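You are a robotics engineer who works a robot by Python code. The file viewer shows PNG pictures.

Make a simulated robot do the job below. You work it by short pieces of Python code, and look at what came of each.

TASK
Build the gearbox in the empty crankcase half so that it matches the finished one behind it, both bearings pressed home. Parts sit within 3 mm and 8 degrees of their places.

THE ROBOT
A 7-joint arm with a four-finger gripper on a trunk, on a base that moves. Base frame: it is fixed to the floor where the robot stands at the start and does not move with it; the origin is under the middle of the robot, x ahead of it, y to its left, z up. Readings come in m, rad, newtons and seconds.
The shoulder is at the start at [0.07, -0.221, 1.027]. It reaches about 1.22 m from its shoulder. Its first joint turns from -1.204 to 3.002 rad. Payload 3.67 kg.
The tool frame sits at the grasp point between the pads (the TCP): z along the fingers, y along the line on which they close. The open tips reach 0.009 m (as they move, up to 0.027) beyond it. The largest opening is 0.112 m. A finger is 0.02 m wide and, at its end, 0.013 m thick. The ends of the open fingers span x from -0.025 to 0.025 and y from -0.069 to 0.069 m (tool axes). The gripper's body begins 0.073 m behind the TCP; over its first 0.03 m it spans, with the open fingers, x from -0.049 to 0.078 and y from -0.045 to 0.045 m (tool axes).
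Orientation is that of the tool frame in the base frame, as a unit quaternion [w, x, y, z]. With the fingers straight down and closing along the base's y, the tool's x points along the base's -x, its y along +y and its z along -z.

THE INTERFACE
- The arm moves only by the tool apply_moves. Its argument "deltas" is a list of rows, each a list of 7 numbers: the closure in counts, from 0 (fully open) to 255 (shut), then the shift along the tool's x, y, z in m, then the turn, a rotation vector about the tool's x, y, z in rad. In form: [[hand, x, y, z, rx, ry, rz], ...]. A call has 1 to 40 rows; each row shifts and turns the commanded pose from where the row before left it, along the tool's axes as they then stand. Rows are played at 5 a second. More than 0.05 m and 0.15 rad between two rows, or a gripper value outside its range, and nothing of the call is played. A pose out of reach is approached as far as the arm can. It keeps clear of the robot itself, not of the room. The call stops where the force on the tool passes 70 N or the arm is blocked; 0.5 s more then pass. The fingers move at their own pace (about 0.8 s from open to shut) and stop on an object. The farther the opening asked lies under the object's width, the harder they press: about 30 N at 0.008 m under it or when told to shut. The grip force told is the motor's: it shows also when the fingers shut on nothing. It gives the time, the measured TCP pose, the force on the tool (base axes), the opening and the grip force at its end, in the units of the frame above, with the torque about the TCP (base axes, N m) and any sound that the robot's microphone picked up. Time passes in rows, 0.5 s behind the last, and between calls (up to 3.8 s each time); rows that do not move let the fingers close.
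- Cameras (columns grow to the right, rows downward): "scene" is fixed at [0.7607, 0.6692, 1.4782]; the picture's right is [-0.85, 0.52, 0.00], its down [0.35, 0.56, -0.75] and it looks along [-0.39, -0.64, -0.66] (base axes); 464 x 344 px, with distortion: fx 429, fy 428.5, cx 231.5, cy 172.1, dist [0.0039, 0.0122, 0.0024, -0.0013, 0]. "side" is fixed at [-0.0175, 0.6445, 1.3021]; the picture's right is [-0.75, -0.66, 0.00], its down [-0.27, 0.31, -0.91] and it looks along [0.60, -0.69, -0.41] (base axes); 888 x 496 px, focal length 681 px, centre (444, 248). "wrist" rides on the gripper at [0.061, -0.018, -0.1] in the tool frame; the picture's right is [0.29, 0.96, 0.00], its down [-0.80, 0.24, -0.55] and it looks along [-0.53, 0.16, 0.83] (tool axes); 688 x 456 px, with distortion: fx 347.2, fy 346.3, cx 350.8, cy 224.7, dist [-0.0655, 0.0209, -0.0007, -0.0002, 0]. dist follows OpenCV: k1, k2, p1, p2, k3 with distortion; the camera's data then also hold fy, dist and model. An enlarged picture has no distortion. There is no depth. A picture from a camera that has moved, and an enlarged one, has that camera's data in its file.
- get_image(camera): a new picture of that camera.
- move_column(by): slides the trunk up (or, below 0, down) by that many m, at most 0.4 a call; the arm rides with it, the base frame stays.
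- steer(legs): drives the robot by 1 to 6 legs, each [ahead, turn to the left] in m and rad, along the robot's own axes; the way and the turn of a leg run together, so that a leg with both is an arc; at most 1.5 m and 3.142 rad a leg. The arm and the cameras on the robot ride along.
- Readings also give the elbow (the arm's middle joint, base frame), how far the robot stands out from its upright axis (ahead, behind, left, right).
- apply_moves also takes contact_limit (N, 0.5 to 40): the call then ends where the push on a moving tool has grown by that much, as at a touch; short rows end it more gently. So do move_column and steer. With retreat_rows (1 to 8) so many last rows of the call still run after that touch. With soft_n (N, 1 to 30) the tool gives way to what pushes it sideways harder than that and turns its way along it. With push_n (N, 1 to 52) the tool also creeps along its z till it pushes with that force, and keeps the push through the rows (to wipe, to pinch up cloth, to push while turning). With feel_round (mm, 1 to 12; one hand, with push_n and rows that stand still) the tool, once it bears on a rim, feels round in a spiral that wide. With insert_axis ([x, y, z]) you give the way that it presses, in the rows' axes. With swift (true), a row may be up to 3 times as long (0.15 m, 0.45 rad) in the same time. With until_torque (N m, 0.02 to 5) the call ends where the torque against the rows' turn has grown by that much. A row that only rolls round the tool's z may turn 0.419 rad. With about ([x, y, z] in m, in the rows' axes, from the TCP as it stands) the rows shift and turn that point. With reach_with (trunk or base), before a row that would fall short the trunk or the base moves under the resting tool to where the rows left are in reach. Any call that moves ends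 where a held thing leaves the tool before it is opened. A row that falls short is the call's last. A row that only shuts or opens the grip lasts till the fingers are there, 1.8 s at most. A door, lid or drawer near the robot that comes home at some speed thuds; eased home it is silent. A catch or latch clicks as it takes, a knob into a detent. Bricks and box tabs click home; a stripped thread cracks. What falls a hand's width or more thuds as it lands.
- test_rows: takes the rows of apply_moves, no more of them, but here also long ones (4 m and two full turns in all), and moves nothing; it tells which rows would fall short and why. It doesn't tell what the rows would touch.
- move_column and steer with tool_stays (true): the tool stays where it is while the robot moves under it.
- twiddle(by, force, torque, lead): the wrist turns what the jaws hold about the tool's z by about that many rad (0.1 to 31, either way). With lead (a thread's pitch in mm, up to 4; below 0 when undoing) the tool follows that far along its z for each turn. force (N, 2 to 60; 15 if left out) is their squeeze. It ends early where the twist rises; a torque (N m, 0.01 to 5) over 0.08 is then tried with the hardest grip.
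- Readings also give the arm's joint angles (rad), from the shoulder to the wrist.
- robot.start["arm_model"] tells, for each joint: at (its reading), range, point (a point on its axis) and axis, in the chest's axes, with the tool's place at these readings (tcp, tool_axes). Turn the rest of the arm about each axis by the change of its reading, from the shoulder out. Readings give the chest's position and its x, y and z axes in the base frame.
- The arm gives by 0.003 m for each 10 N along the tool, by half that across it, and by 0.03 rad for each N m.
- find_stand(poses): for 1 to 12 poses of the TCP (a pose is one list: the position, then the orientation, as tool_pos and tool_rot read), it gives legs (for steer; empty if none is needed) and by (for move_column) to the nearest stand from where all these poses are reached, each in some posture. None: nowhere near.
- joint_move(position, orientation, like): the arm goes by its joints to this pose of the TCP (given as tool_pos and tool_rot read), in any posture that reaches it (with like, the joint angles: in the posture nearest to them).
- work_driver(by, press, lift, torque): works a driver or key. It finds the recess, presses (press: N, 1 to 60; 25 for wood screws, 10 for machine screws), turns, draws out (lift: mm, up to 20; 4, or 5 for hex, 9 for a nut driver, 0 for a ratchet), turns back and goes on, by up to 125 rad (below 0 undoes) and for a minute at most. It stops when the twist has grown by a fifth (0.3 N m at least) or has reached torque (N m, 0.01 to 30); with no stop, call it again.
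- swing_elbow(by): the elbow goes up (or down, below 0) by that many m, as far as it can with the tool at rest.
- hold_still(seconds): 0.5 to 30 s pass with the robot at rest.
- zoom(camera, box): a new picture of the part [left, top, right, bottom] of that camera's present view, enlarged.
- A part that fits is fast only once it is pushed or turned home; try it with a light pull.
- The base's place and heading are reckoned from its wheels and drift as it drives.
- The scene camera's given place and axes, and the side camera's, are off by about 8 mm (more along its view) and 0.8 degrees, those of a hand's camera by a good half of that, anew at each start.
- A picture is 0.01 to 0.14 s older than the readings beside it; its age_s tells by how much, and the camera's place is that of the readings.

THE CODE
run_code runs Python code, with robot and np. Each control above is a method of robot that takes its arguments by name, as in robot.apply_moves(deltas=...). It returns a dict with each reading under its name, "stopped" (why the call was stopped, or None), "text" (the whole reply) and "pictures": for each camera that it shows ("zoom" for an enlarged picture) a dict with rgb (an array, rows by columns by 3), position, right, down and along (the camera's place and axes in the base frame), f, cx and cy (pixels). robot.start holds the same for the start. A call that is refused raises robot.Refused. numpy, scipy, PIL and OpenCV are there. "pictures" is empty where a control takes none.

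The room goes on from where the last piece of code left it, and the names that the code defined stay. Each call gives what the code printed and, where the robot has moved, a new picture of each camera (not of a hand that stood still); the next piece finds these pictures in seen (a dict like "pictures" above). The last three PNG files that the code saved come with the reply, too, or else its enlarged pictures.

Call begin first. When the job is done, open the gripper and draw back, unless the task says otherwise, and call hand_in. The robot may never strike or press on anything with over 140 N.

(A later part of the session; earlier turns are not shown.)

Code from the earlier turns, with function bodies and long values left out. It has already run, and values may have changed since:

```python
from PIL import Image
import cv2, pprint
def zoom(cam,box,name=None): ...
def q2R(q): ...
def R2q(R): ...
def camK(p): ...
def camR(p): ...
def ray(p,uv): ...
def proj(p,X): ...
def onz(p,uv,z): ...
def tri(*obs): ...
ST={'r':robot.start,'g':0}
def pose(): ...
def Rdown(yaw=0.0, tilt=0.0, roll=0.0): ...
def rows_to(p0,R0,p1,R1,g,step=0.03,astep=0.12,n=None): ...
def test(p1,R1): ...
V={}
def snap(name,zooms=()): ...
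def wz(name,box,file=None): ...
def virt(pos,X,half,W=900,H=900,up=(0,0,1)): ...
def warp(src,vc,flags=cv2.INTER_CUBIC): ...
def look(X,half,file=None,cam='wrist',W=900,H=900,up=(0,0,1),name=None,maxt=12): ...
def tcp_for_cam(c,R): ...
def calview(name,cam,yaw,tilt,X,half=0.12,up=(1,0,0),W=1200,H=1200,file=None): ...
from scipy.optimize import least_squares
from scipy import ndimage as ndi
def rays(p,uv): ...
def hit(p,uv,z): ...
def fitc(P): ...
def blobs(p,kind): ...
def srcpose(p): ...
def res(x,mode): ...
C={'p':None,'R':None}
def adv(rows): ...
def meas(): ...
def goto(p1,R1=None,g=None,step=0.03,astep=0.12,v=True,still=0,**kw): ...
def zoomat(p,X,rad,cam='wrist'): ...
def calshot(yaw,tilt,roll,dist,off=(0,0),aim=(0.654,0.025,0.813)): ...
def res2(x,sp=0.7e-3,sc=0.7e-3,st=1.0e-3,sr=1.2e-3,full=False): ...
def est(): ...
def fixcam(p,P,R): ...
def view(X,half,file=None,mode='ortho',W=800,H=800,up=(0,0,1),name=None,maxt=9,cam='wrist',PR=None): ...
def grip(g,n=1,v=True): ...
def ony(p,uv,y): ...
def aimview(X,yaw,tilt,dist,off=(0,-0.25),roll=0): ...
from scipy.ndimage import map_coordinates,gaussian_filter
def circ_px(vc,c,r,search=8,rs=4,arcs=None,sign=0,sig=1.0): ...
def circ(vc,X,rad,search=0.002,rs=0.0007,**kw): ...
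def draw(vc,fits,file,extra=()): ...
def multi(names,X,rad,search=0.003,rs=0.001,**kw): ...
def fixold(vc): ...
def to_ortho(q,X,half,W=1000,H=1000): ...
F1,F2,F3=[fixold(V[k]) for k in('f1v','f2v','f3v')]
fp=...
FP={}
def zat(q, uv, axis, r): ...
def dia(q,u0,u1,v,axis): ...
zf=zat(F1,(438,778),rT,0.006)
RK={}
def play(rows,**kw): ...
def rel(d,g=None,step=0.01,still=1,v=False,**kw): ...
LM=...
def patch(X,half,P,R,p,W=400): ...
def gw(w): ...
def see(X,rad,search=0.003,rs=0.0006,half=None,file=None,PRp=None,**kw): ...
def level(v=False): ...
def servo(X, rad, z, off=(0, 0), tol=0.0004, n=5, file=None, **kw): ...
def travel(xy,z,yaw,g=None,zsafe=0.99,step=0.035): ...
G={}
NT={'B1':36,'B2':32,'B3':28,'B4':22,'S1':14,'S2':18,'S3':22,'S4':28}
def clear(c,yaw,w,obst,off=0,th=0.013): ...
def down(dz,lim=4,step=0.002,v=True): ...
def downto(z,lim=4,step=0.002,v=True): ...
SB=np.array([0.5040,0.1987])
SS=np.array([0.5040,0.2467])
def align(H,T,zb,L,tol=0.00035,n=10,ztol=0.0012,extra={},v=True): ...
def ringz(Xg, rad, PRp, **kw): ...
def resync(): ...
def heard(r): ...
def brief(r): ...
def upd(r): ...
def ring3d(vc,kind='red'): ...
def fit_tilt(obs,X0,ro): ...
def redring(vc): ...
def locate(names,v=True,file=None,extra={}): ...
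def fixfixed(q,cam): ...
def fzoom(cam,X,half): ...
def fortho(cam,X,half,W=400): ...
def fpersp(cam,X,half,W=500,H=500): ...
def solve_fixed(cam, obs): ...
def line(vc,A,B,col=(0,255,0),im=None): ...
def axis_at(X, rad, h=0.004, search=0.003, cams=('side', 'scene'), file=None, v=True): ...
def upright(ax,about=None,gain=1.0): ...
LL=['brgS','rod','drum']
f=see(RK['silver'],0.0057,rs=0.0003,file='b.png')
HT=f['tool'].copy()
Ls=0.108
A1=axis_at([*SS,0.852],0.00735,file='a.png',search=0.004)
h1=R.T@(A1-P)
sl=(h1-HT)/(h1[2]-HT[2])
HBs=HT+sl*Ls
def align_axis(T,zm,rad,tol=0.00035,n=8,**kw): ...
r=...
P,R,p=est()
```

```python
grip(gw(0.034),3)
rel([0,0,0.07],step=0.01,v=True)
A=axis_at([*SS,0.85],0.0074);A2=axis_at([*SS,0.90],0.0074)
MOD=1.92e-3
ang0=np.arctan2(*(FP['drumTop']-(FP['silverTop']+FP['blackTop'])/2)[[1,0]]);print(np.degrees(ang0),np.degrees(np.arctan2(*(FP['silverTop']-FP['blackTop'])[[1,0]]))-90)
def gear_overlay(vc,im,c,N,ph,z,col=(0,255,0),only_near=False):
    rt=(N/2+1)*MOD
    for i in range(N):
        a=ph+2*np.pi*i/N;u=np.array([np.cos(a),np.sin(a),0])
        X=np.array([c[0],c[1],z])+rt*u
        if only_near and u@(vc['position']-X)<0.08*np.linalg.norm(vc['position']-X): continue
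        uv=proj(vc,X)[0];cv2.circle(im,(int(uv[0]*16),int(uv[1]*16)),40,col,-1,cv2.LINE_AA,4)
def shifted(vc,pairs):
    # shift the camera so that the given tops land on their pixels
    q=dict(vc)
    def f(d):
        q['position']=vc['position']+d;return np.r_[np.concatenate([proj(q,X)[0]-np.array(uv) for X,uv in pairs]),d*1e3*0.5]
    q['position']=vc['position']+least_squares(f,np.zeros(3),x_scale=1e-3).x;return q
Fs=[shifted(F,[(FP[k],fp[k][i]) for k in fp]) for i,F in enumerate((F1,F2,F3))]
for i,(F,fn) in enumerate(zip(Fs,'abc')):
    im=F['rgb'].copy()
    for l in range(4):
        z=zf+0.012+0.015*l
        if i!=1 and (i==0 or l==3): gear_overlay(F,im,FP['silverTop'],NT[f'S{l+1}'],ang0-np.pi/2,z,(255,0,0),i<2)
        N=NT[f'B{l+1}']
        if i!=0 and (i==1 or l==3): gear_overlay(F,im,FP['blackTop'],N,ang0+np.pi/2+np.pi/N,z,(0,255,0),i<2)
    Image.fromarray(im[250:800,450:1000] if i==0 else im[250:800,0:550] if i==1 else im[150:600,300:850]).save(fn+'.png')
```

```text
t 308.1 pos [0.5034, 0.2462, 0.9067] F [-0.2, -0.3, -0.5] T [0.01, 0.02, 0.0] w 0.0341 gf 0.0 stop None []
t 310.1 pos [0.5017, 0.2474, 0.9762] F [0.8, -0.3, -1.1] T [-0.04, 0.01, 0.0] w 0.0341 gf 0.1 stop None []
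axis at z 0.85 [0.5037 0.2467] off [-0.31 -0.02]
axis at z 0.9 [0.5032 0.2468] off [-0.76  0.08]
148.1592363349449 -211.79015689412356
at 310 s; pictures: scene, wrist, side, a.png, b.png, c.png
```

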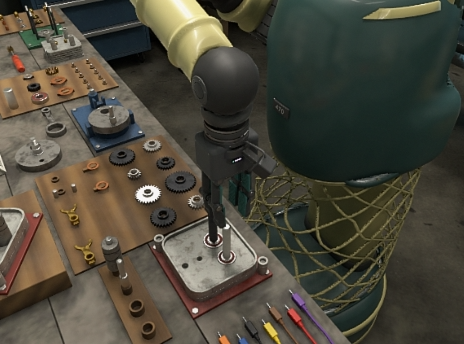

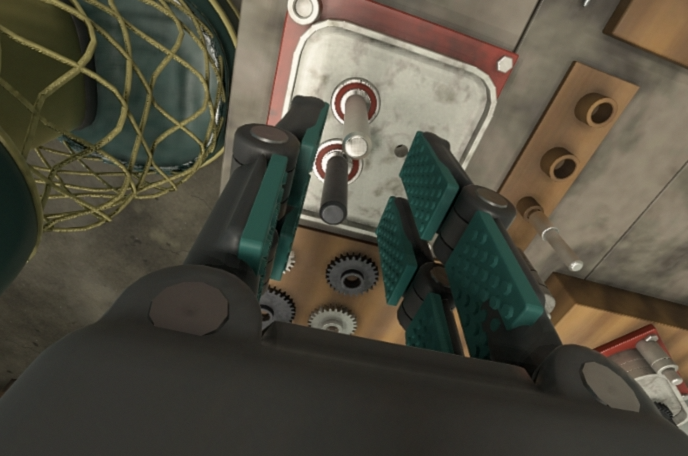

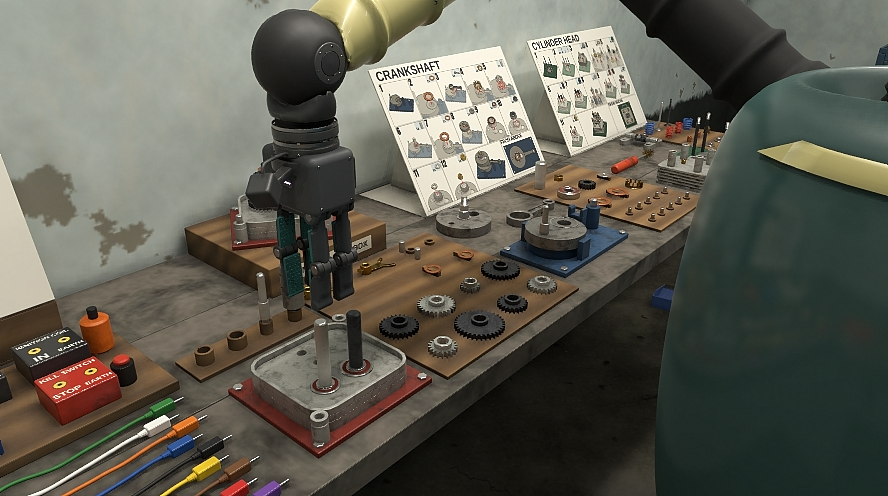

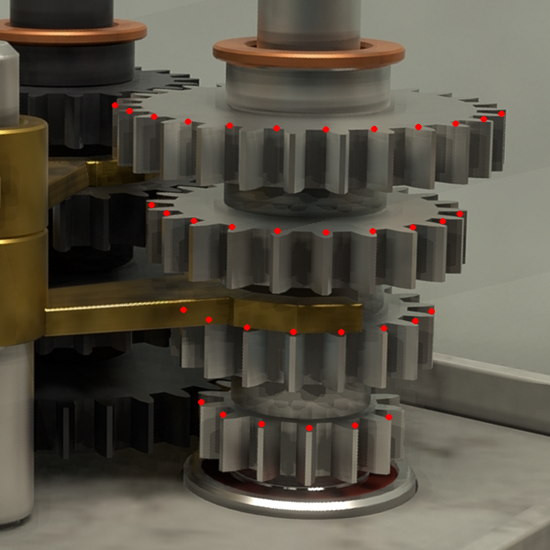

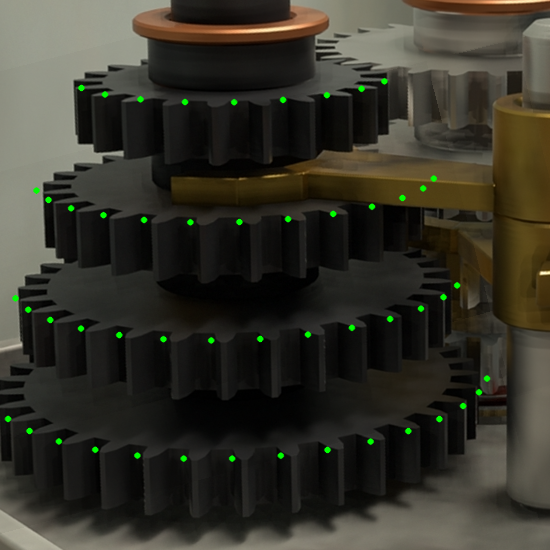

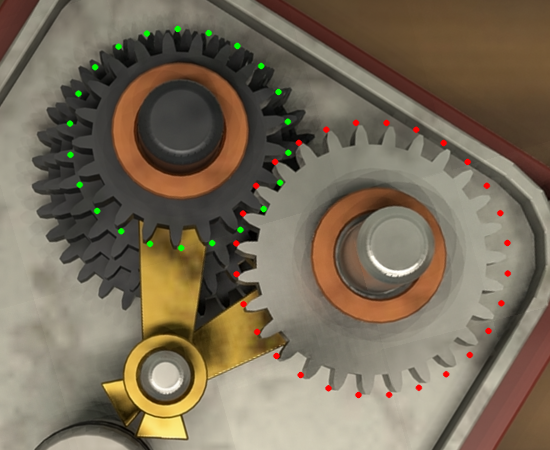

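```python
def polar(vc,c,z,rs,n=720):
    th=np.arange(n)*2*np.pi/n
    X=np.stack([c[0]+np.outer(rs,np.cos(th)),c[1]+np.outer(rs,np.sin(th)),np.full((len(rs),n),z)],-1).reshape(-1,3)
    uv=proj(vc,X);g=vc['rgb'].astype(np.float32)
    return np.stack([map_coordinates(g[...,k],[uv[:,1],uv[:,0]],order=1) for k in range(3)],-1).reshape(len(rs),n,3)
src={'B3':'b1v','S4':'b1v','S1':'b2v','B2':'b2v','S2':'b1v','B1':'b1v','B4':'b1v'}
GR={}
for k,vn in src.items():
    vc=V[vn+'o'];f=circ(vc,G[k],0.0099 if k=='S1' else 0.0115,search=0.002,rs=0.0003)
    rs_=np.arange(0.010,0.040,0.0002);Pm=polar(vc,f['c'],0.814,rs_)
    ch=(Pm[...,2]+5)/(Pm[...,0]+5)   # wood is orange, gears are grey
    F_=np.abs(np.fft.rfft(ch,axis=1));N=10+F_[:,10:45].max(0).argmax()
    prof=F_[:,N];on=rs_[prof>0.3*prof.max()]
    ph=-np.angle(np.fft.rfft(ch,axis=1)[prof.argmax(),N])/N
    print(k,'N',N,'tooth zone',on.min().round(4),on.max().round(4),'phase',np.degrees(ph).round(1),f['c'],round(f['r']*2e3,1))
    GR[k]=(N,on.max())
```

```text
B3 N 26 tooth zone 0.0236 0.0274 phase 6.9 [0.5536 0.0741 0.821 ] 23.1
S4 N 27 tooth zone 0.0246 0.0286 phase 3.3 [ 0.5536 -0.0037  0.821 ] 23.1
S1 N 14 tooth zone 0.0116 0.0156 phase -12.8 [ 0.5537 -0.0818  0.821 ] 20.2
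B2 N 30 tooth zone 0.0276 0.0314 phase -5.9 [ 0.5536 -0.1596  0.821 ] 23.1
S2 N 18 tooth zone 0.0156 0.0198 phase 9.9 [0.4737 0.0741 0.821 ] 23.1
B1 N 34 tooth zone 0.0316 0.0356 phase -5.3 [ 0.4737 -0.0037  0.821 ] 23.1
B4 N 21 tooth zone 0.0186 0.0226 phase -4.2 [ 0.4737 -0.0817  0.821 ] 23.1
at 310 s; pictures: none, as the robot has not moved
```

```python
NT={'B1':34,'B2':30,'B3':26,'B4':21,'S1':14,'S2':18,'S3':22,'S4':27}
def gear_overlay(vc,im,c,N,ph,z,col=(0,255,0),only_near=False):
    rt=(N+1.7)*1e-3
    for i in range(N):
        a=ph+2*np.pi*i/N;u=np.array([np.cos(a),np.sin(a),0])
        X=np.array([c[0],c[1],z])+rt*u
        if only_near and u@(vc['position']-X)<0.08*np.linalg.norm(vc['position']-X): continue
        uv=proj(vc,X)[0];cv2.circle(im,(int(uv[0]*16),int(uv[1]*16)),32,col,-1,cv2.LINE_AA,4)
for i,(F,fn) in enumerate(zip(Fs,'abc')):
    im=(255*(F['rgb']/255.)**0.65).astype(np.uint8)
    for l in range(4):
        z=zf+0.012+0.015*l
        if i!=1 and (i==0 or l==3): gear_overlay(F,im,FP['silverTop'],NT[f'S{l+1}'],ang0-np.pi/2,z,(255,0,0),i<2)
        N=NT[f'B{l+1}']
        if i!=0 and (i==1 or l==3): gear_overlay(F,im,FP['blackTop'],N,ang0+np.pi/2+np.pi/N,z,(0,255,0),i<2)
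    if i>0: Image.fromarray(im[250:800,0:550] if i==1 else im[150:600,300:850]).save(fn+'.png')
```

```text
at 310 s; pictures: b.png, c.png
```

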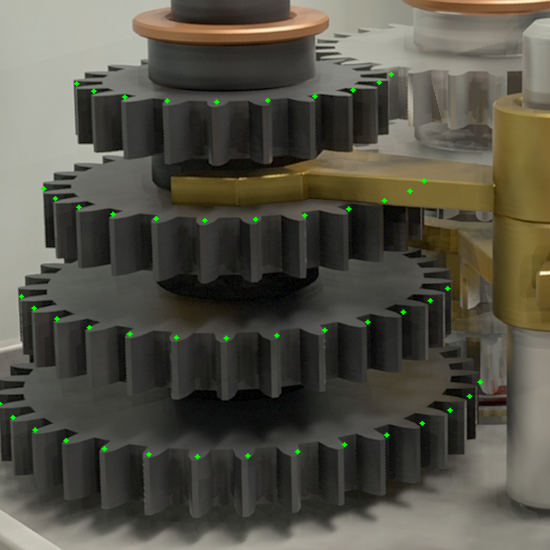

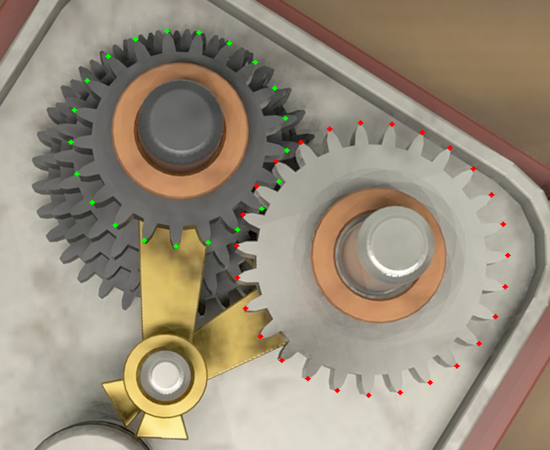

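```python
def tooth_phase(vc,c,z,N,arcs=None,mode='ratio'):
    rs_=np.arange(N-1.2,N+0.81,0.2)*1e-3;Pm=polar(vc,c,z,rs_).mean(0);th=np.arange(720)*2*np.pi/720
    s_=(Pm[:,2]+5)/(Pm[:,0]+5) if mode=='ratio' else np.log(Pm.mean(1)+10)*(1 if mode=='bright' else -1)
    ok=(Pm[:,1]<1.25*Pm[:,0]+3)&(Pm.sum(1)>3)
    if arcs is not None: a=np.degrees(th);ok&=np.any([((a-l)%360)<=((h-l)%360) for l,h in arcs],0)
    s_=s_-ndi.uniform_filter1d(s_,int(720/N),mode='wrap')
    ok=ndi.minimum_filter1d(ok.astype(int),int(720/N),mode='wrap')>0
    zc=(s_*np.exp(1j*N*th))[ok].sum()
    return np.angle(zc)/N
def wrapN(a,N): p=2*np.pi/N;return (a+p/2)%p-p/2
def yaw_of(R): return np.arctan2(-R[1,0],-R[0,0])
def hubr(k): return 0.0101 if k=='S1' else 0.01155
def want_phase(k): return -np.pi/2 if k[0]=='S' else np.pi/2+np.pi/NT[k]
def gear_hover(k,yaw_place=-90):
    N=NT[k];dy=np.degrees(wrapN(want_phase(k)-(-np.pi/2),N)+1e-6)
    travel(G[k],0.872,yaw_place-dy,g=gw(0.036),zsafe=0.975)
    f=servo(G[k],hubr(k),0.860,tol=0.0006,rs=0.0003,file='a.png');G[k]=f['c']
    return f
def gear_grab(k):
    N=NT[k]
    r=downto(0.8422);assert not r['stopped']
    f=see(G[k],hubr(k),rs=0.0003);print('before',f['tool'],f['r'],f['fr'])
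    assert f['fr']>0.5 and np.linalg.norm(f['tool'][:2])<0.002
    r=grip(gw(0.008),3)
    PRp=est();f=see(G[k],hubr(k),rs=0.0003,PRp=PRp);print('gripped',f['tool'],f['r'],f['fr']);HT=f['tool'].copy()
    r=rel([0,0,0.012],step=0.004,v=True)
    P,R,p=est();f=see(P+R@HT,hubr(k),rs=0.0003,PRp=(P,R,p));print('lifted',f['tool'],f['r'],f['fr']);HT=f['tool'].copy()
    cz=f['c']-[0,0,0.007];vc=patch(cz,N*1e-3+0.006,P,R,p,600)
    ph=wrapN(-np.pi/2+wrapN(tooth_phase(vc,cz,cz[2],N)+np.pi/2,N),N);print('phase off the board value, deg',np.degrees(wrapN(ph+np.pi/2,N)).round(2))
    im=vc['rgb'].copy();gear_overlay(vc,im,cz,N,ph,cz[2]);Image.fromarray(im).save('b.png')
    return dict(k=k,HT=HT,HB=HT+[0,0,0.015],ph=ph-yaw_of(R))
TB=axis_at([*SB,0.895],0.00845);TS=axis_at([*SS,0.905],0.0074)
P,R,p=locate(['rod','brgS'])
fS=see([*SS,0.916],0.0055,rs=0.0003,PRp=(P,R,p));fB=see([*SB,0.9058],0.0063,rs=0.0003,PRp=(P,R,p));print(fS['c'],fS['r'],fB['c'],fB['r'])
f=see(LM['boss2'][0],0.0095,rs=0.0006,PRp=(P,R,p),file='c.png');print(f['c'],f['r'],f['fr'],f['e'])
f=gear_hover('B1')
```

```text
axis at z 0.895 [0.5035 0.1989] off [-0.47  0.19]
axis at z 0.905 [0.5032 0.2468] off [-0.81  0.12]
loc [0.5022 0.2475 0.9767] dP [ 0.23  0.13 -0.25] tilt [0.3 1.6] [('rod', 0.95, 0.27), ('brgS', 0.79, 0.26)] res 0.05
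[0.5032 0.2469 0.916 ] 0.0054916697236622875 [0.504  0.1987 0.9058] 0.006133579150163061
[0.4561 0.2947 0.841 ] 0.009066311932820847 0.6555555555555556 0.20905310787841813
 servo [ 0.4728 -0.0041  0.821 ] r 11.57 fr 0.95 err [ -0.96   1.98 -15.87]
 servo [ 0.4741 -0.0021  0.821 ] r 11.87 fr 0.88 err [0.81 0.17 1.61]
 servo [ 0.4734 -0.0033  0.821 ] r 11.59 fr 0.97 err [-0.33 -0.72 -0.01]
 servo [ 0.4729 -0.0033  0.821 ] r 11.56 fr 0.98 err [-0.67 -0.59  0.1 ]
 servo [ 0.4739 -0.0047  0.821 ] r 11.6 fr 0.97 err [ 0.77 -0.13  0.94]
at 316 s; pictures: scene, wrist, side, c.png, a.png
```

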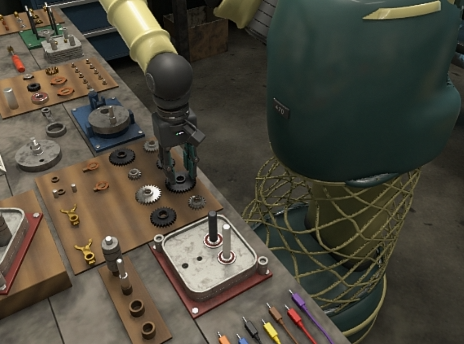

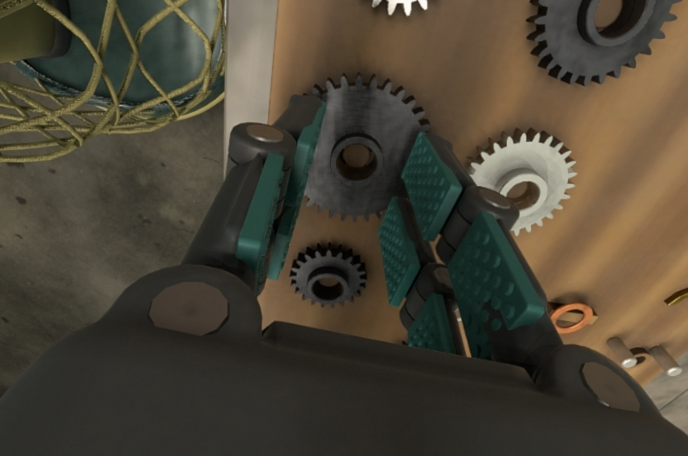

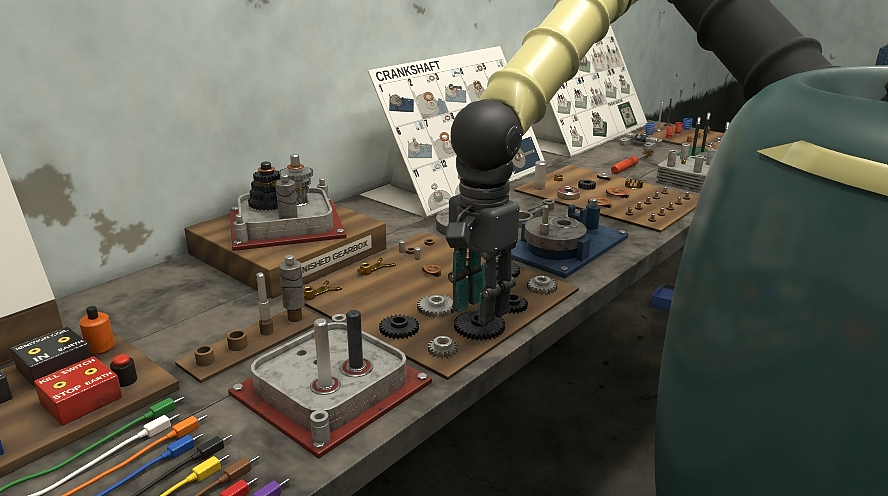

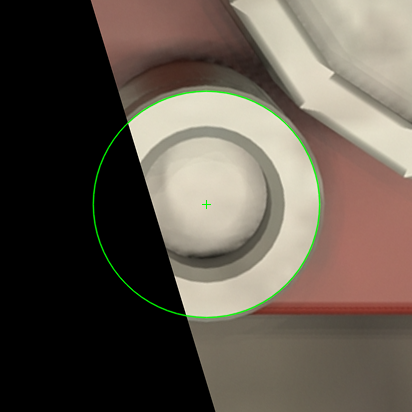

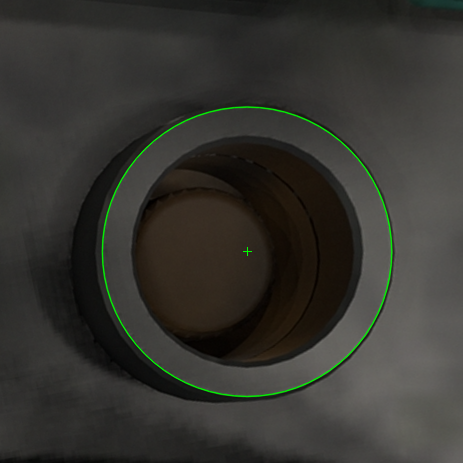

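```python
Hd=gear_grab('B1');print(Hd)
```

```text
t 318.2 pos [0.4727, -0.0045, 0.8415] F [-0.4, -0.7, 0.0] T [0.02, 0.02, -0.02] w 0.0363 gf 0.0 stop None []
before [0.001  0.0011 0.0215] 0.011511918378227496 0.9611111111111111
t 319.4 pos [0.4718, -0.0041, 0.8432] F [-1.2, 0.8, 0.0] T [-0.02, 0.0, -0.01] w 0.022 gf 29.8 stop None []
gripped [0.0002 0.0001 0.022 ] 0.011881369312088604 0.6888888888888889
t 320.7 pos [0.4731, -0.0034, 0.8535] F [0.8, -0.4, -2.8] T [-0.01, -0.02, -0.01] w 0.022 gf 29.9 stop None []
lifted [0.0001 0.     0.022 ] 0.01191463834932991 0.7388888888888889
phase off the board value, deg 0.16
{'k': 'B1', 'HT': array([0.0001, 0.    , 0.022 ]), 'HB': array([0.0001, 0.    , 0.037 ]), 'ph': np.float64(1.5704858680672893)}
at 321 s; pictures: scene, wrist, side, b.png
```

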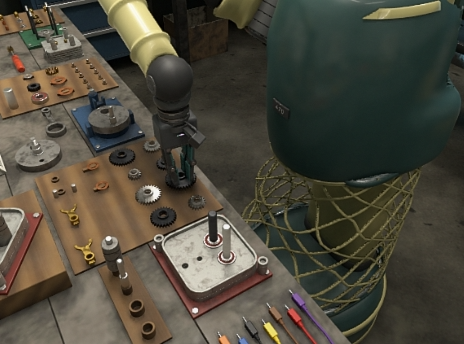

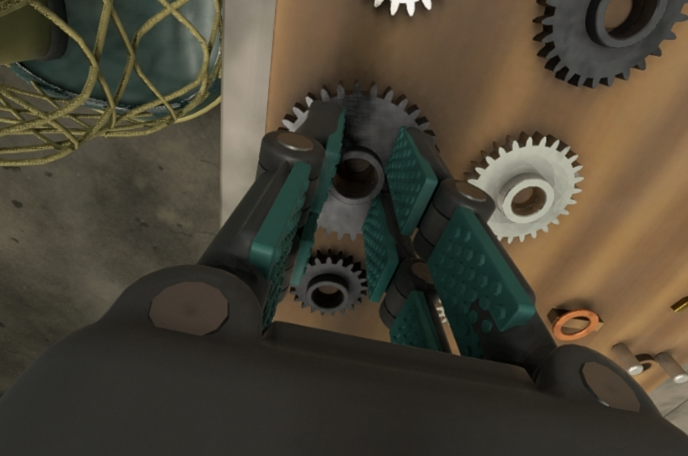

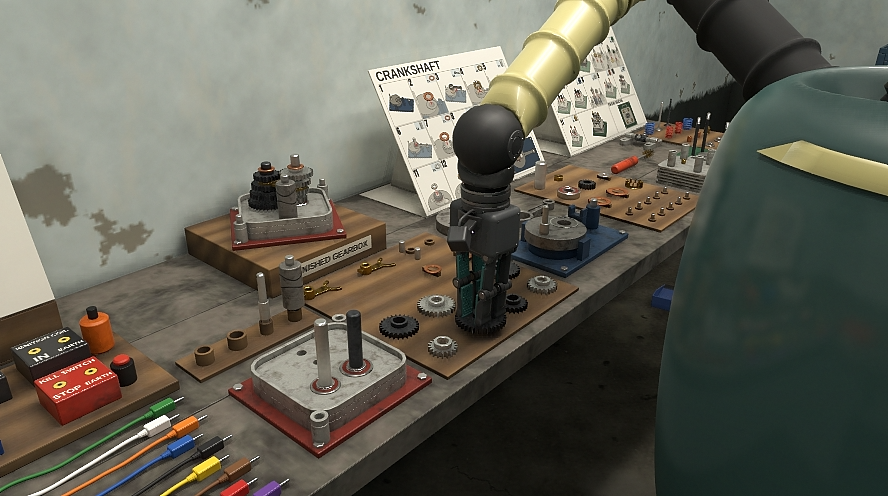

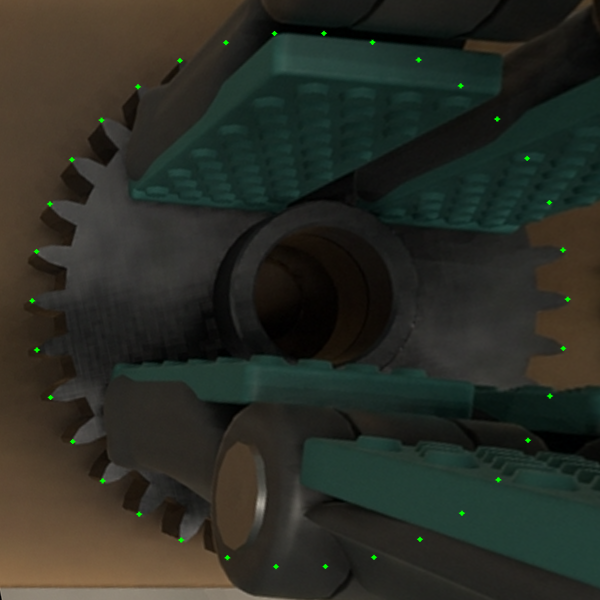

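```python
LM['topS']=([0.5032,0.2469,0.916],0.0055);LM['topB']=([0.5038,0.1988,0.9058],0.00615);LM['boss2']=([0.4561,0.2947,0.841],0.00907)
TOP={'S':np.array([0.5032,0.2469,0.916]),'B':np.array([0.5038,0.1988,0.9058])};AX={'S':SS,'B':SB}
def gear_over(Hd,L,want=None,yaw0=-90):
    k=Hd['k'];N=NT[k];s_=k[0]
    want=want_phase(k) if want is None else want
    yaw=yaw0+np.degrees(wrapN(want-Hd['ph']-np.radians(yaw0),N))
    travel(TOP[s_],TOP[s_][2]+Hd['HB'][2]+0.014,yaw,zsafe=0.98)
    P,R,p=est();f=see(P+R@Hd['HT'],hubr(k),rs=0.0003,PRp=(P,R,p));print('in hand',f['tool'],f['r'],f['fr'],'yaw',yaw)
    assert np.linalg.norm(f['tool']-Hd['HT'])<0.0008
    P,R,p,e=align(Hd['HB'],TOP[s_],TOP[s_][2]+0.0035,L,tol=0.0005,n=6)
    print('phase err deg',np.degrees(wrapN(Hd['ph']+yaw_of(R)-want,N)).round(2))
def both(X,half,file,W=500,H=500):
    Image.fromarray(np.hstack([fpersp(c,X,half,W,H)['rgb'] for c in('side','scene')])).save(file)
gear_over(Hd,['topS','rod','drum'])
r=down(0.016,lim=6,step=0.0015)
P,R,p=locate(['topS','rod','drum']);print('bottom',P+R@Hd['HB'])
both([*SB,0.89],0.06,'a.png')
```

```text
in hand [-0.0001  0.0001  0.022 ] 0.011595963728605496 0.6777777777777778 yaw -89.98221202519511
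loc [0.5005 0.197  0.9562] dP [0.03 0.11 0.08] tilt [ 0.4 -0.5] [('rod', 1.0, 0.24), ('drum', 1.0, 0.24)] res 0.02
  align err [ 3.25  1.66 -9.88]
  align err [-1.02 -1.12 -0.25]
  align err [-0.9  -0.22 -0.82]
  align err [ 0.02  0.43 -0.8 ]
phase err deg -0.28
t 329.4 pos [0.5047, 0.1969, 0.9315] F [0.5, 0.1, -2.3] T [0.0, -0.01, 0.03] w 0.022 gf 29.6 stop None []
loc [0.5038 0.1981 0.9319] dP [-0.36  0.74 -0.07] tilt [ 2.5 -1. ] [('rod', 1.0, 0.25), ('drum', 1.0, 0.24)] res 0.02
bottom [0.5039 0.1983 0.8949]
at 329 s; pictures: scene, wrist, side, a.png
```

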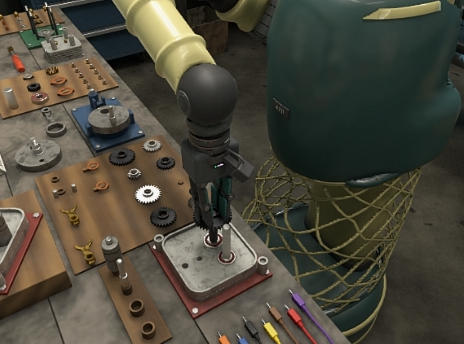

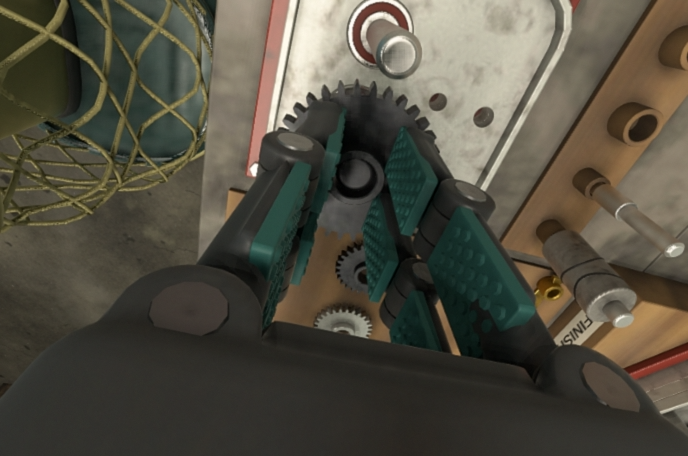

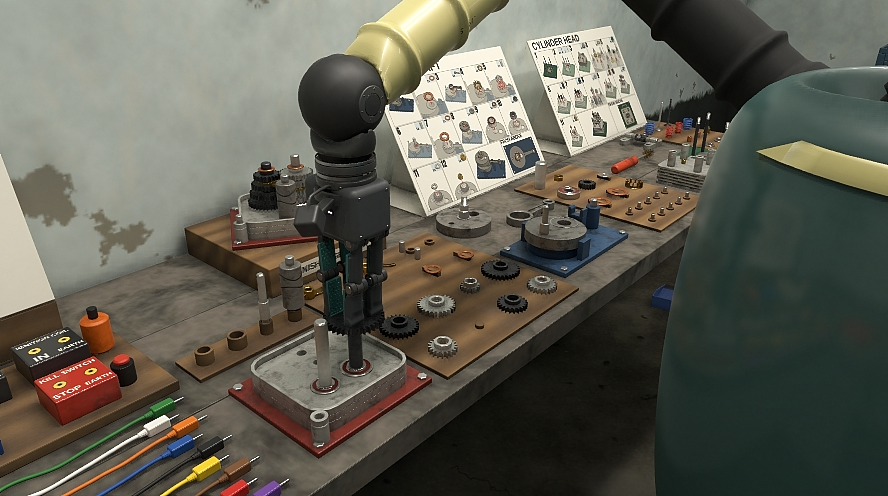

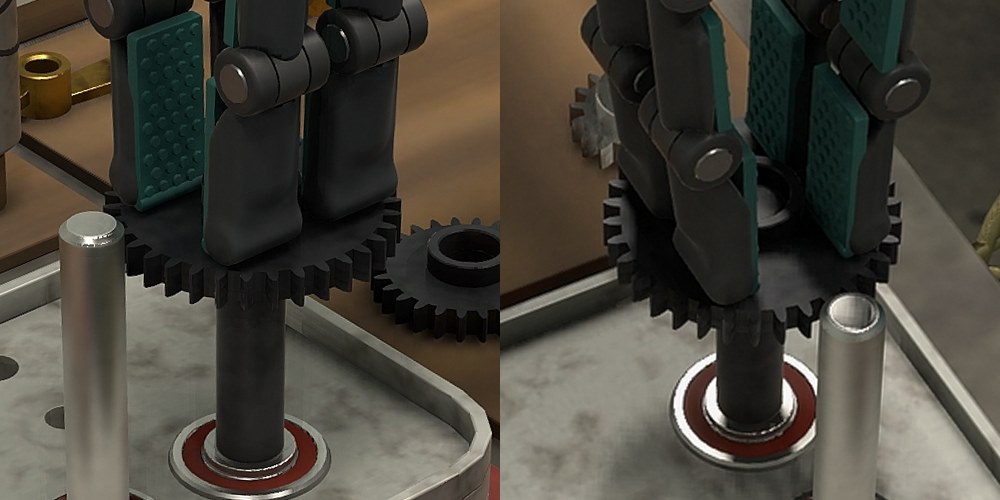

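```python
def meanF(s=0.6):
    r=upd(robot.hold_still(seconds=s));return np.array(r.get('mean force',r['ft_force']),float)
def slide(H,zb,L=(),lim=7,seg=0.02,over=0.004):
    for i in range(14):
        P,R,p=locate(L,v=False);z=(P+R@H)[2];rem=z-zb
        d=min(seg,rem+over)
        r=down(d,lim=lim,step=0.0025 if rem>seg else 0.0015,v=False)
        P,R,p=locate(L,v=False);X=P+R@H;F=meanF()
        print('  at',X,'F',F,'stopped' if r['stopped'] else '')
        if X[2]-zb<0.0013 and (r['stopped'] or rem<seg-over): return True
        if np.hypot(*F[:2])>1.8: rel([*np.clip(F[:2]*0.00013,-0.001,0.001),0])
        elif r['stopped']: return False
    return False
ok=slide(Hd['HB'],0.8338,['rod','drum']);print(ok)
both([*SB,0.85],0.06,'a.png')
```

```text
at [0.5041 0.1989 0.8731] F [ 0.71 -0.1  -2.08] 
  at [0.5041 0.1991 0.8536] F [ 0.16 -0.47 -1.8 ] 
  at [0.5043 0.1983 0.8342] F [-0.45  1.09 -1.75] 
  at [0.5043 0.1984 0.8337] F [-0.32  0.23 -2.26] stopped
True
at 340 s; pictures: scene, wrist, side, a.png
```

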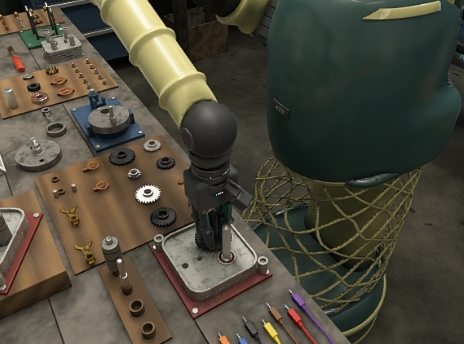

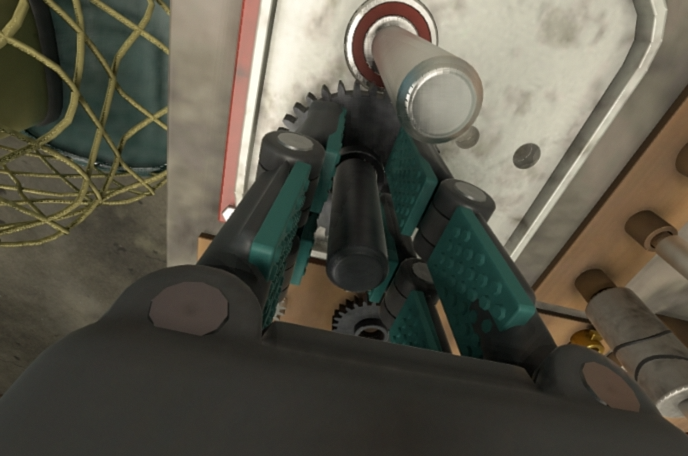

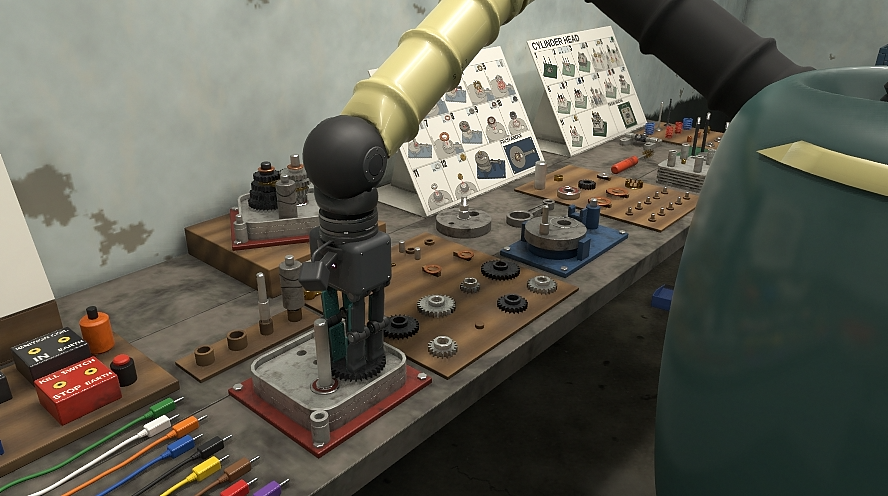

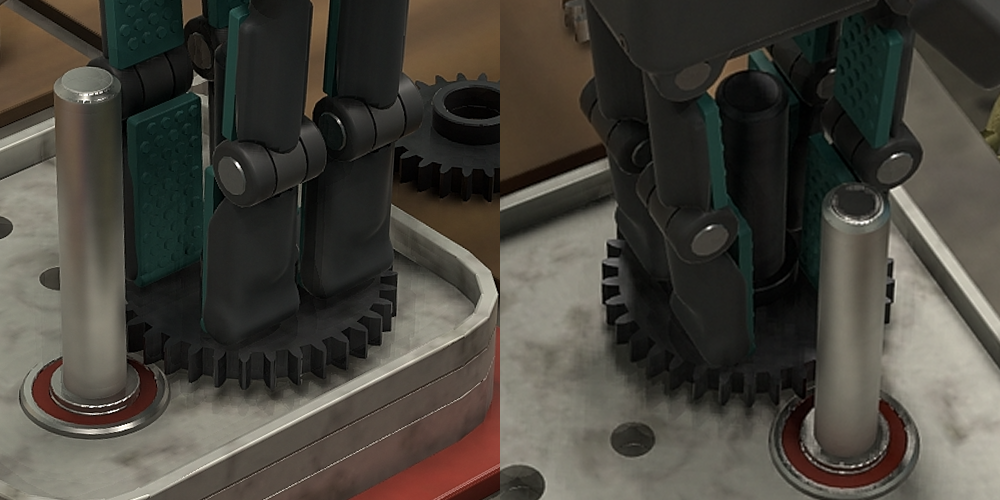

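```python
PH={}
def release(w=0.034,zup=0.97):
    grip(gw(w),3,v=False)
    r=down(-0.012,lim=5,step=0.003,v=False);assert not r['stopped']
    r=rel([0,0,zup-C['p'][2]],step=0.012);assert not r['stopped']
def inspect(ks,file='a.png',mode=None,cam=(0.555,0.222,1.075),yaw=-90,tilt=0):
    R=Rdown(yaw,tilt);t=np.array([0.515,0.205,0.975])
    goto(t,R,g=gw(0.085),v=False,still=2);ST['yaw']=yaw
    P,R,p=locate(['rod','drum'],v=False)
    for s_ in 'SB':
        f=see(TOP[s_],LM['top'+s_][1],rs=0.0003,search=0.002,PRp=(P,R,p));print('top',s_,f['c'],round(f['r']*1e3,2),round(f['fr'],2))
        if f['fr']>0.6: TOP[s_]=f['c']
    z=0.8417+0.015*(int(ks[-1][1])-1)
    vc=view([0.512,0.2177,z],0.06,None,W=900,H=900,PR=(P,R),maxt=6);im=(255*(vc['rgb']/255.)**0.75).astype(np.uint8)
    for k in ks:
        z=0.8417+0.015*(int(k[1])-1);N=NT[k];c=AX[k[0]]+(TOP[k[0]][:2]-AX[k[0]])*(z-0.82)/0.09
        ph=tooth_phase(vc,c,z,N,mode=mode or('dark' if k[0]=='B' else 'bright'));PH[k]=ph
        print(k,'phase off the model, deg',np.degrees(wrapN(ph-want_phase(k),N)).round(2))
        gear_overlay(vc,im,c,N,want_phase(k),z,(0,255,0) if k[0]=='B' else (255,0,0))
    Image.fromarray(im).save(file);return vc
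release()
vc=inspect(['B1'])
```

```text
top S [0.5032 0.2465 0.916 ] 5.43 0.83
top B [0.504  0.1984 0.9058] 6.08 0.95
B1 phase off the model, deg -0.7
at 345 s; pictures: scene, wrist, side, a.png
```

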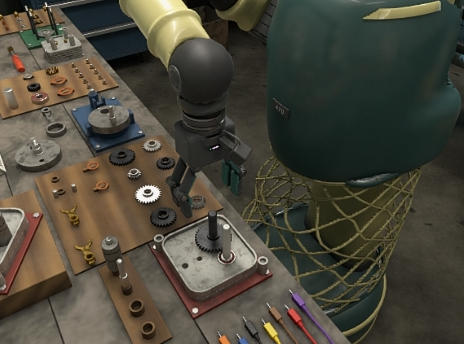

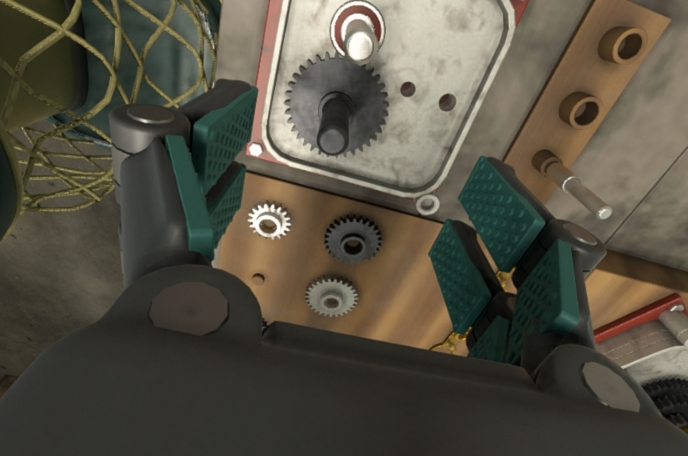

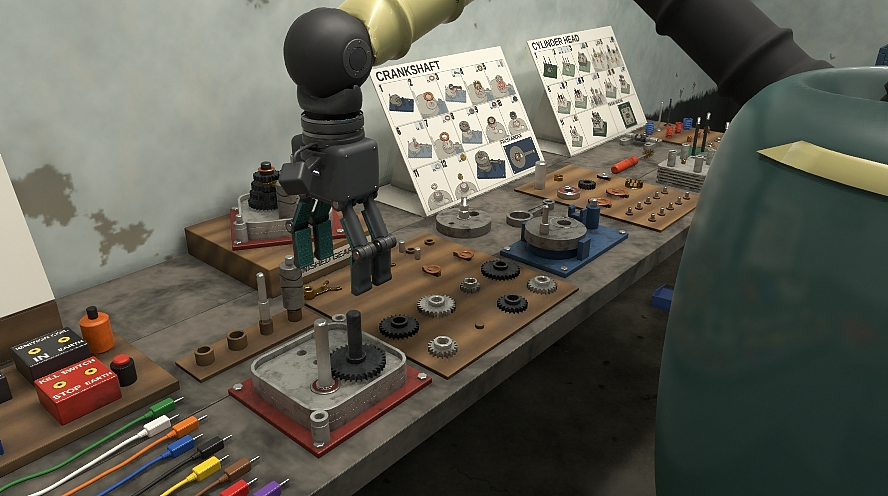

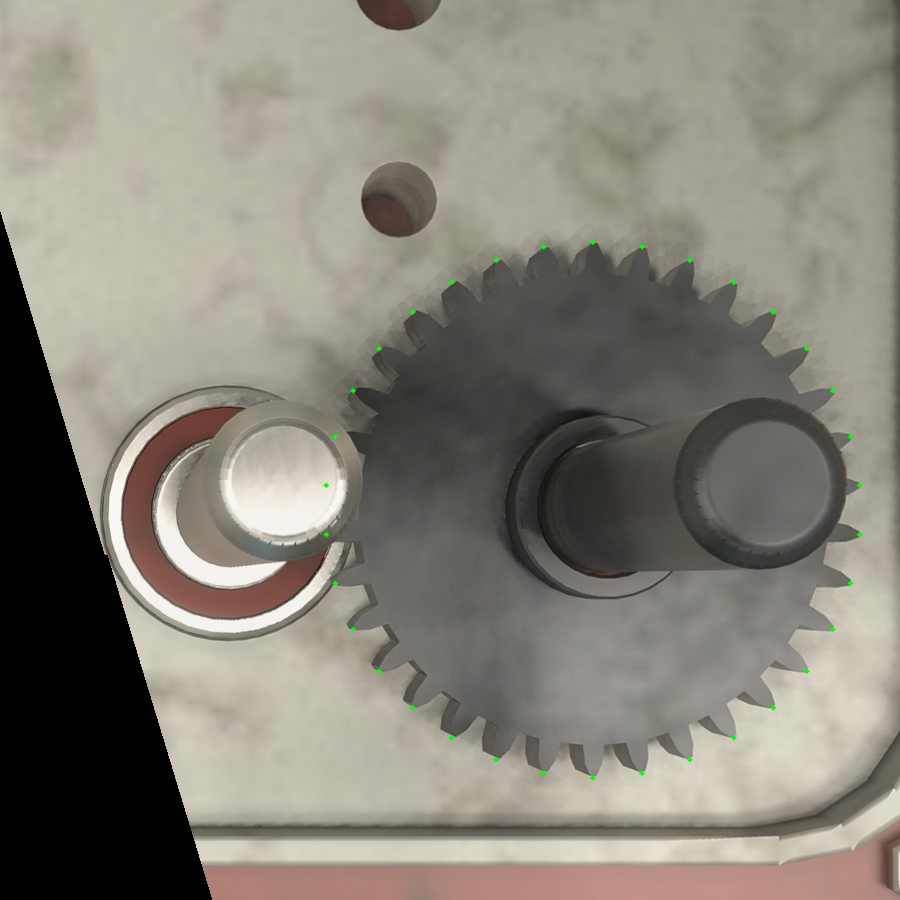

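```python
f=gear_hover('S1')
Hd=gear_grab('S1');print(Hd)
```

```text
servo [ 0.5539 -0.0821  0.821 ] r 10.42 fr 0.94 err [  0.41   2.21 -12.35]
 servo [ 0.5549 -0.0819  0.821 ] r 10.4 fr 0.94 err [-0.51 -1.08  0.68]
 servo [ 0.5553 -0.082   0.821 ] r 10.4 fr 0.95 err [-0.35 -0.87  0.93]
 servo [ 0.5537 -0.0816  0.821 ] r 10.35 fr 0.88 err [0.83 0.18 2.16]
 servo [ 0.554 -0.082  0.821] r 10.4 fr 0.94 err [ 0.05  0.52 -1.69]
t 354.1 pos [0.5546, -0.082, 0.8407] F [-0.5, -0.5, 0.3] T [-0.02, 0.01, 0.02] w 0.0358 gf 0.0 stop None []
before [ 0.0002 -0.0011  0.0203] 0.010067064997892422 0.9666666666666667
t 355.1 pos [0.5541, -0.0832, 0.841] F [-0.1, 0.0, 0.0] T [-0.01, -0.02, -0.06] w 0.0183 gf 24.6 stop None []
gripped [ 0.0003 -0.0002  0.0203] 0.010033912564802735 0.7666666666666667
t 356.2 pos [0.5537, -0.0829, 0.8549] F [0.1, -0.9, -0.4] T [0.01, 0.0, -0.01] w 0.0183 gf 24.2 stop None []
lifted [ 0.0003 -0.0001  0.0203] 0.009997894068345711 0.7333333333333333
phase off the board value, deg 0.39
{'k': 'S1', 'HT': array([ 0.0003, -0.0001,  0.0203]), 'HB': array([ 0.0003, -0.0001,  0.0353]), 'ph': np.float64(1.3527895504851464)}
at 356 s; pictures: scene, wrist, side, a.png, b.png
```

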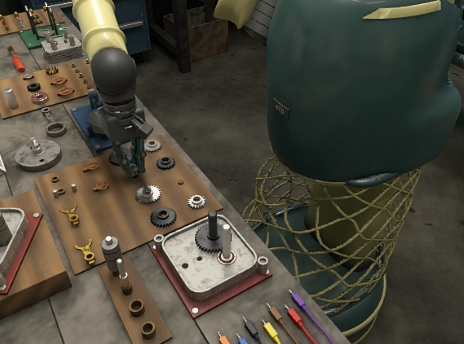

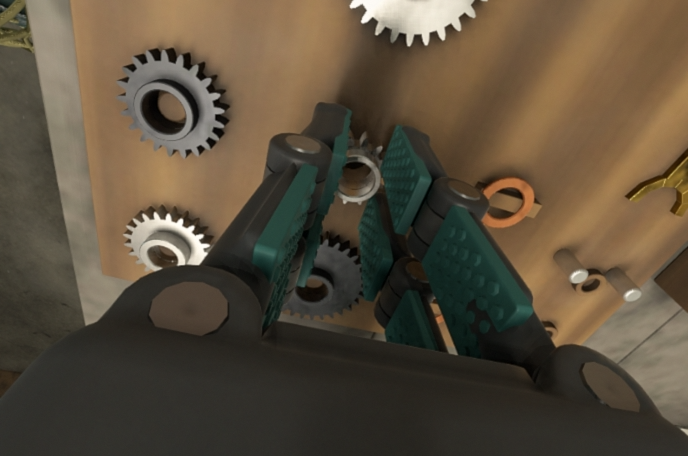

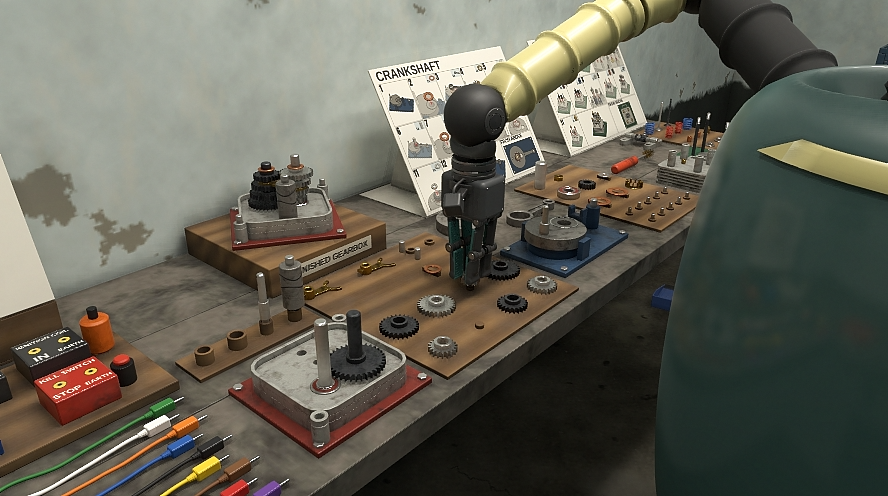

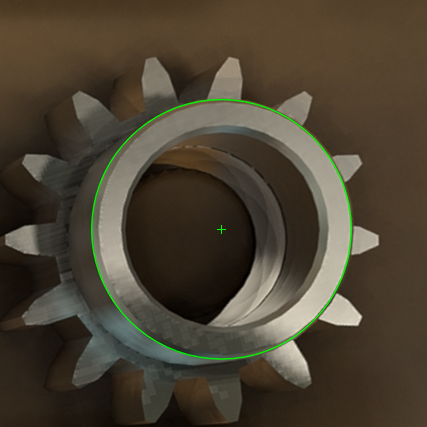

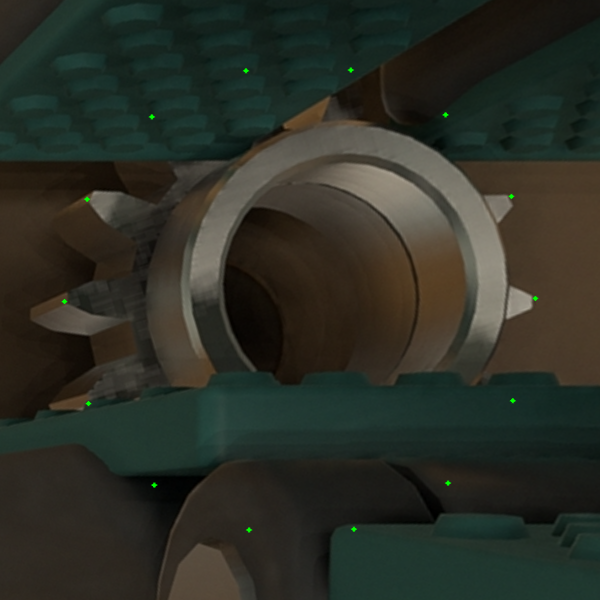

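```python
LM['topS']=(TOP['S'],0.00545);LM['topB']=(TOP['B'],0.0061)
gear_over(Hd,['topB','boss2'],want=-np.pi/2+np.radians(0.6))
r=down(0.016,lim=6,step=0.0015)
if not r['stopped']:
    ok=slide(Hd['HB'],0.8338,[],lim=6);print(ok)
both([*SS,0.85],0.05,'a.png')
```

```text
in hand [ 0.0003 -0.0001  0.0203] 0.010022526852413734 0.7611111111111111 yaw -89.76627466934157
loc [0.5003 0.2477 0.9651] dP [-0.16  0.85 -0.5 ] tilt [ 0.5 -1.4] [('topB', 1.0, 0.25)] res 0.01
  align err [  3.04  -1.56 -10.29]
  align err [-1.5   1.62 -0.61]
  align err [ 0.77 -0.13 -0.32]
  align err [-1.37  0.16  0.12]
  align err [ 0.44 -0.43 -0.42]
  align err [ 0.9   0.06 -0.27]
phase err deg -0.21
t 366.7 pos [0.5026, 0.2459, 0.94] F [0.5, 0.2, -0.1] T [0.01, 0.02, -0.02] w 0.0183 gf 24.4 stop None []
  at [0.5032 0.2459 0.8841] F [ 0.42  0.07 -0.4 ] 
  at [0.5031 0.2459 0.863 ] F [ 1.22 -0.2  -0.37] 
  at [0.5034 0.2456 0.8432] F [ 0.47  0.16 -0.39] 
  at [0.503  0.2458 0.8344] F [0.69 0.45 1.08] stopped
True
at 377 s; pictures: scene, wrist, side, a.png
```

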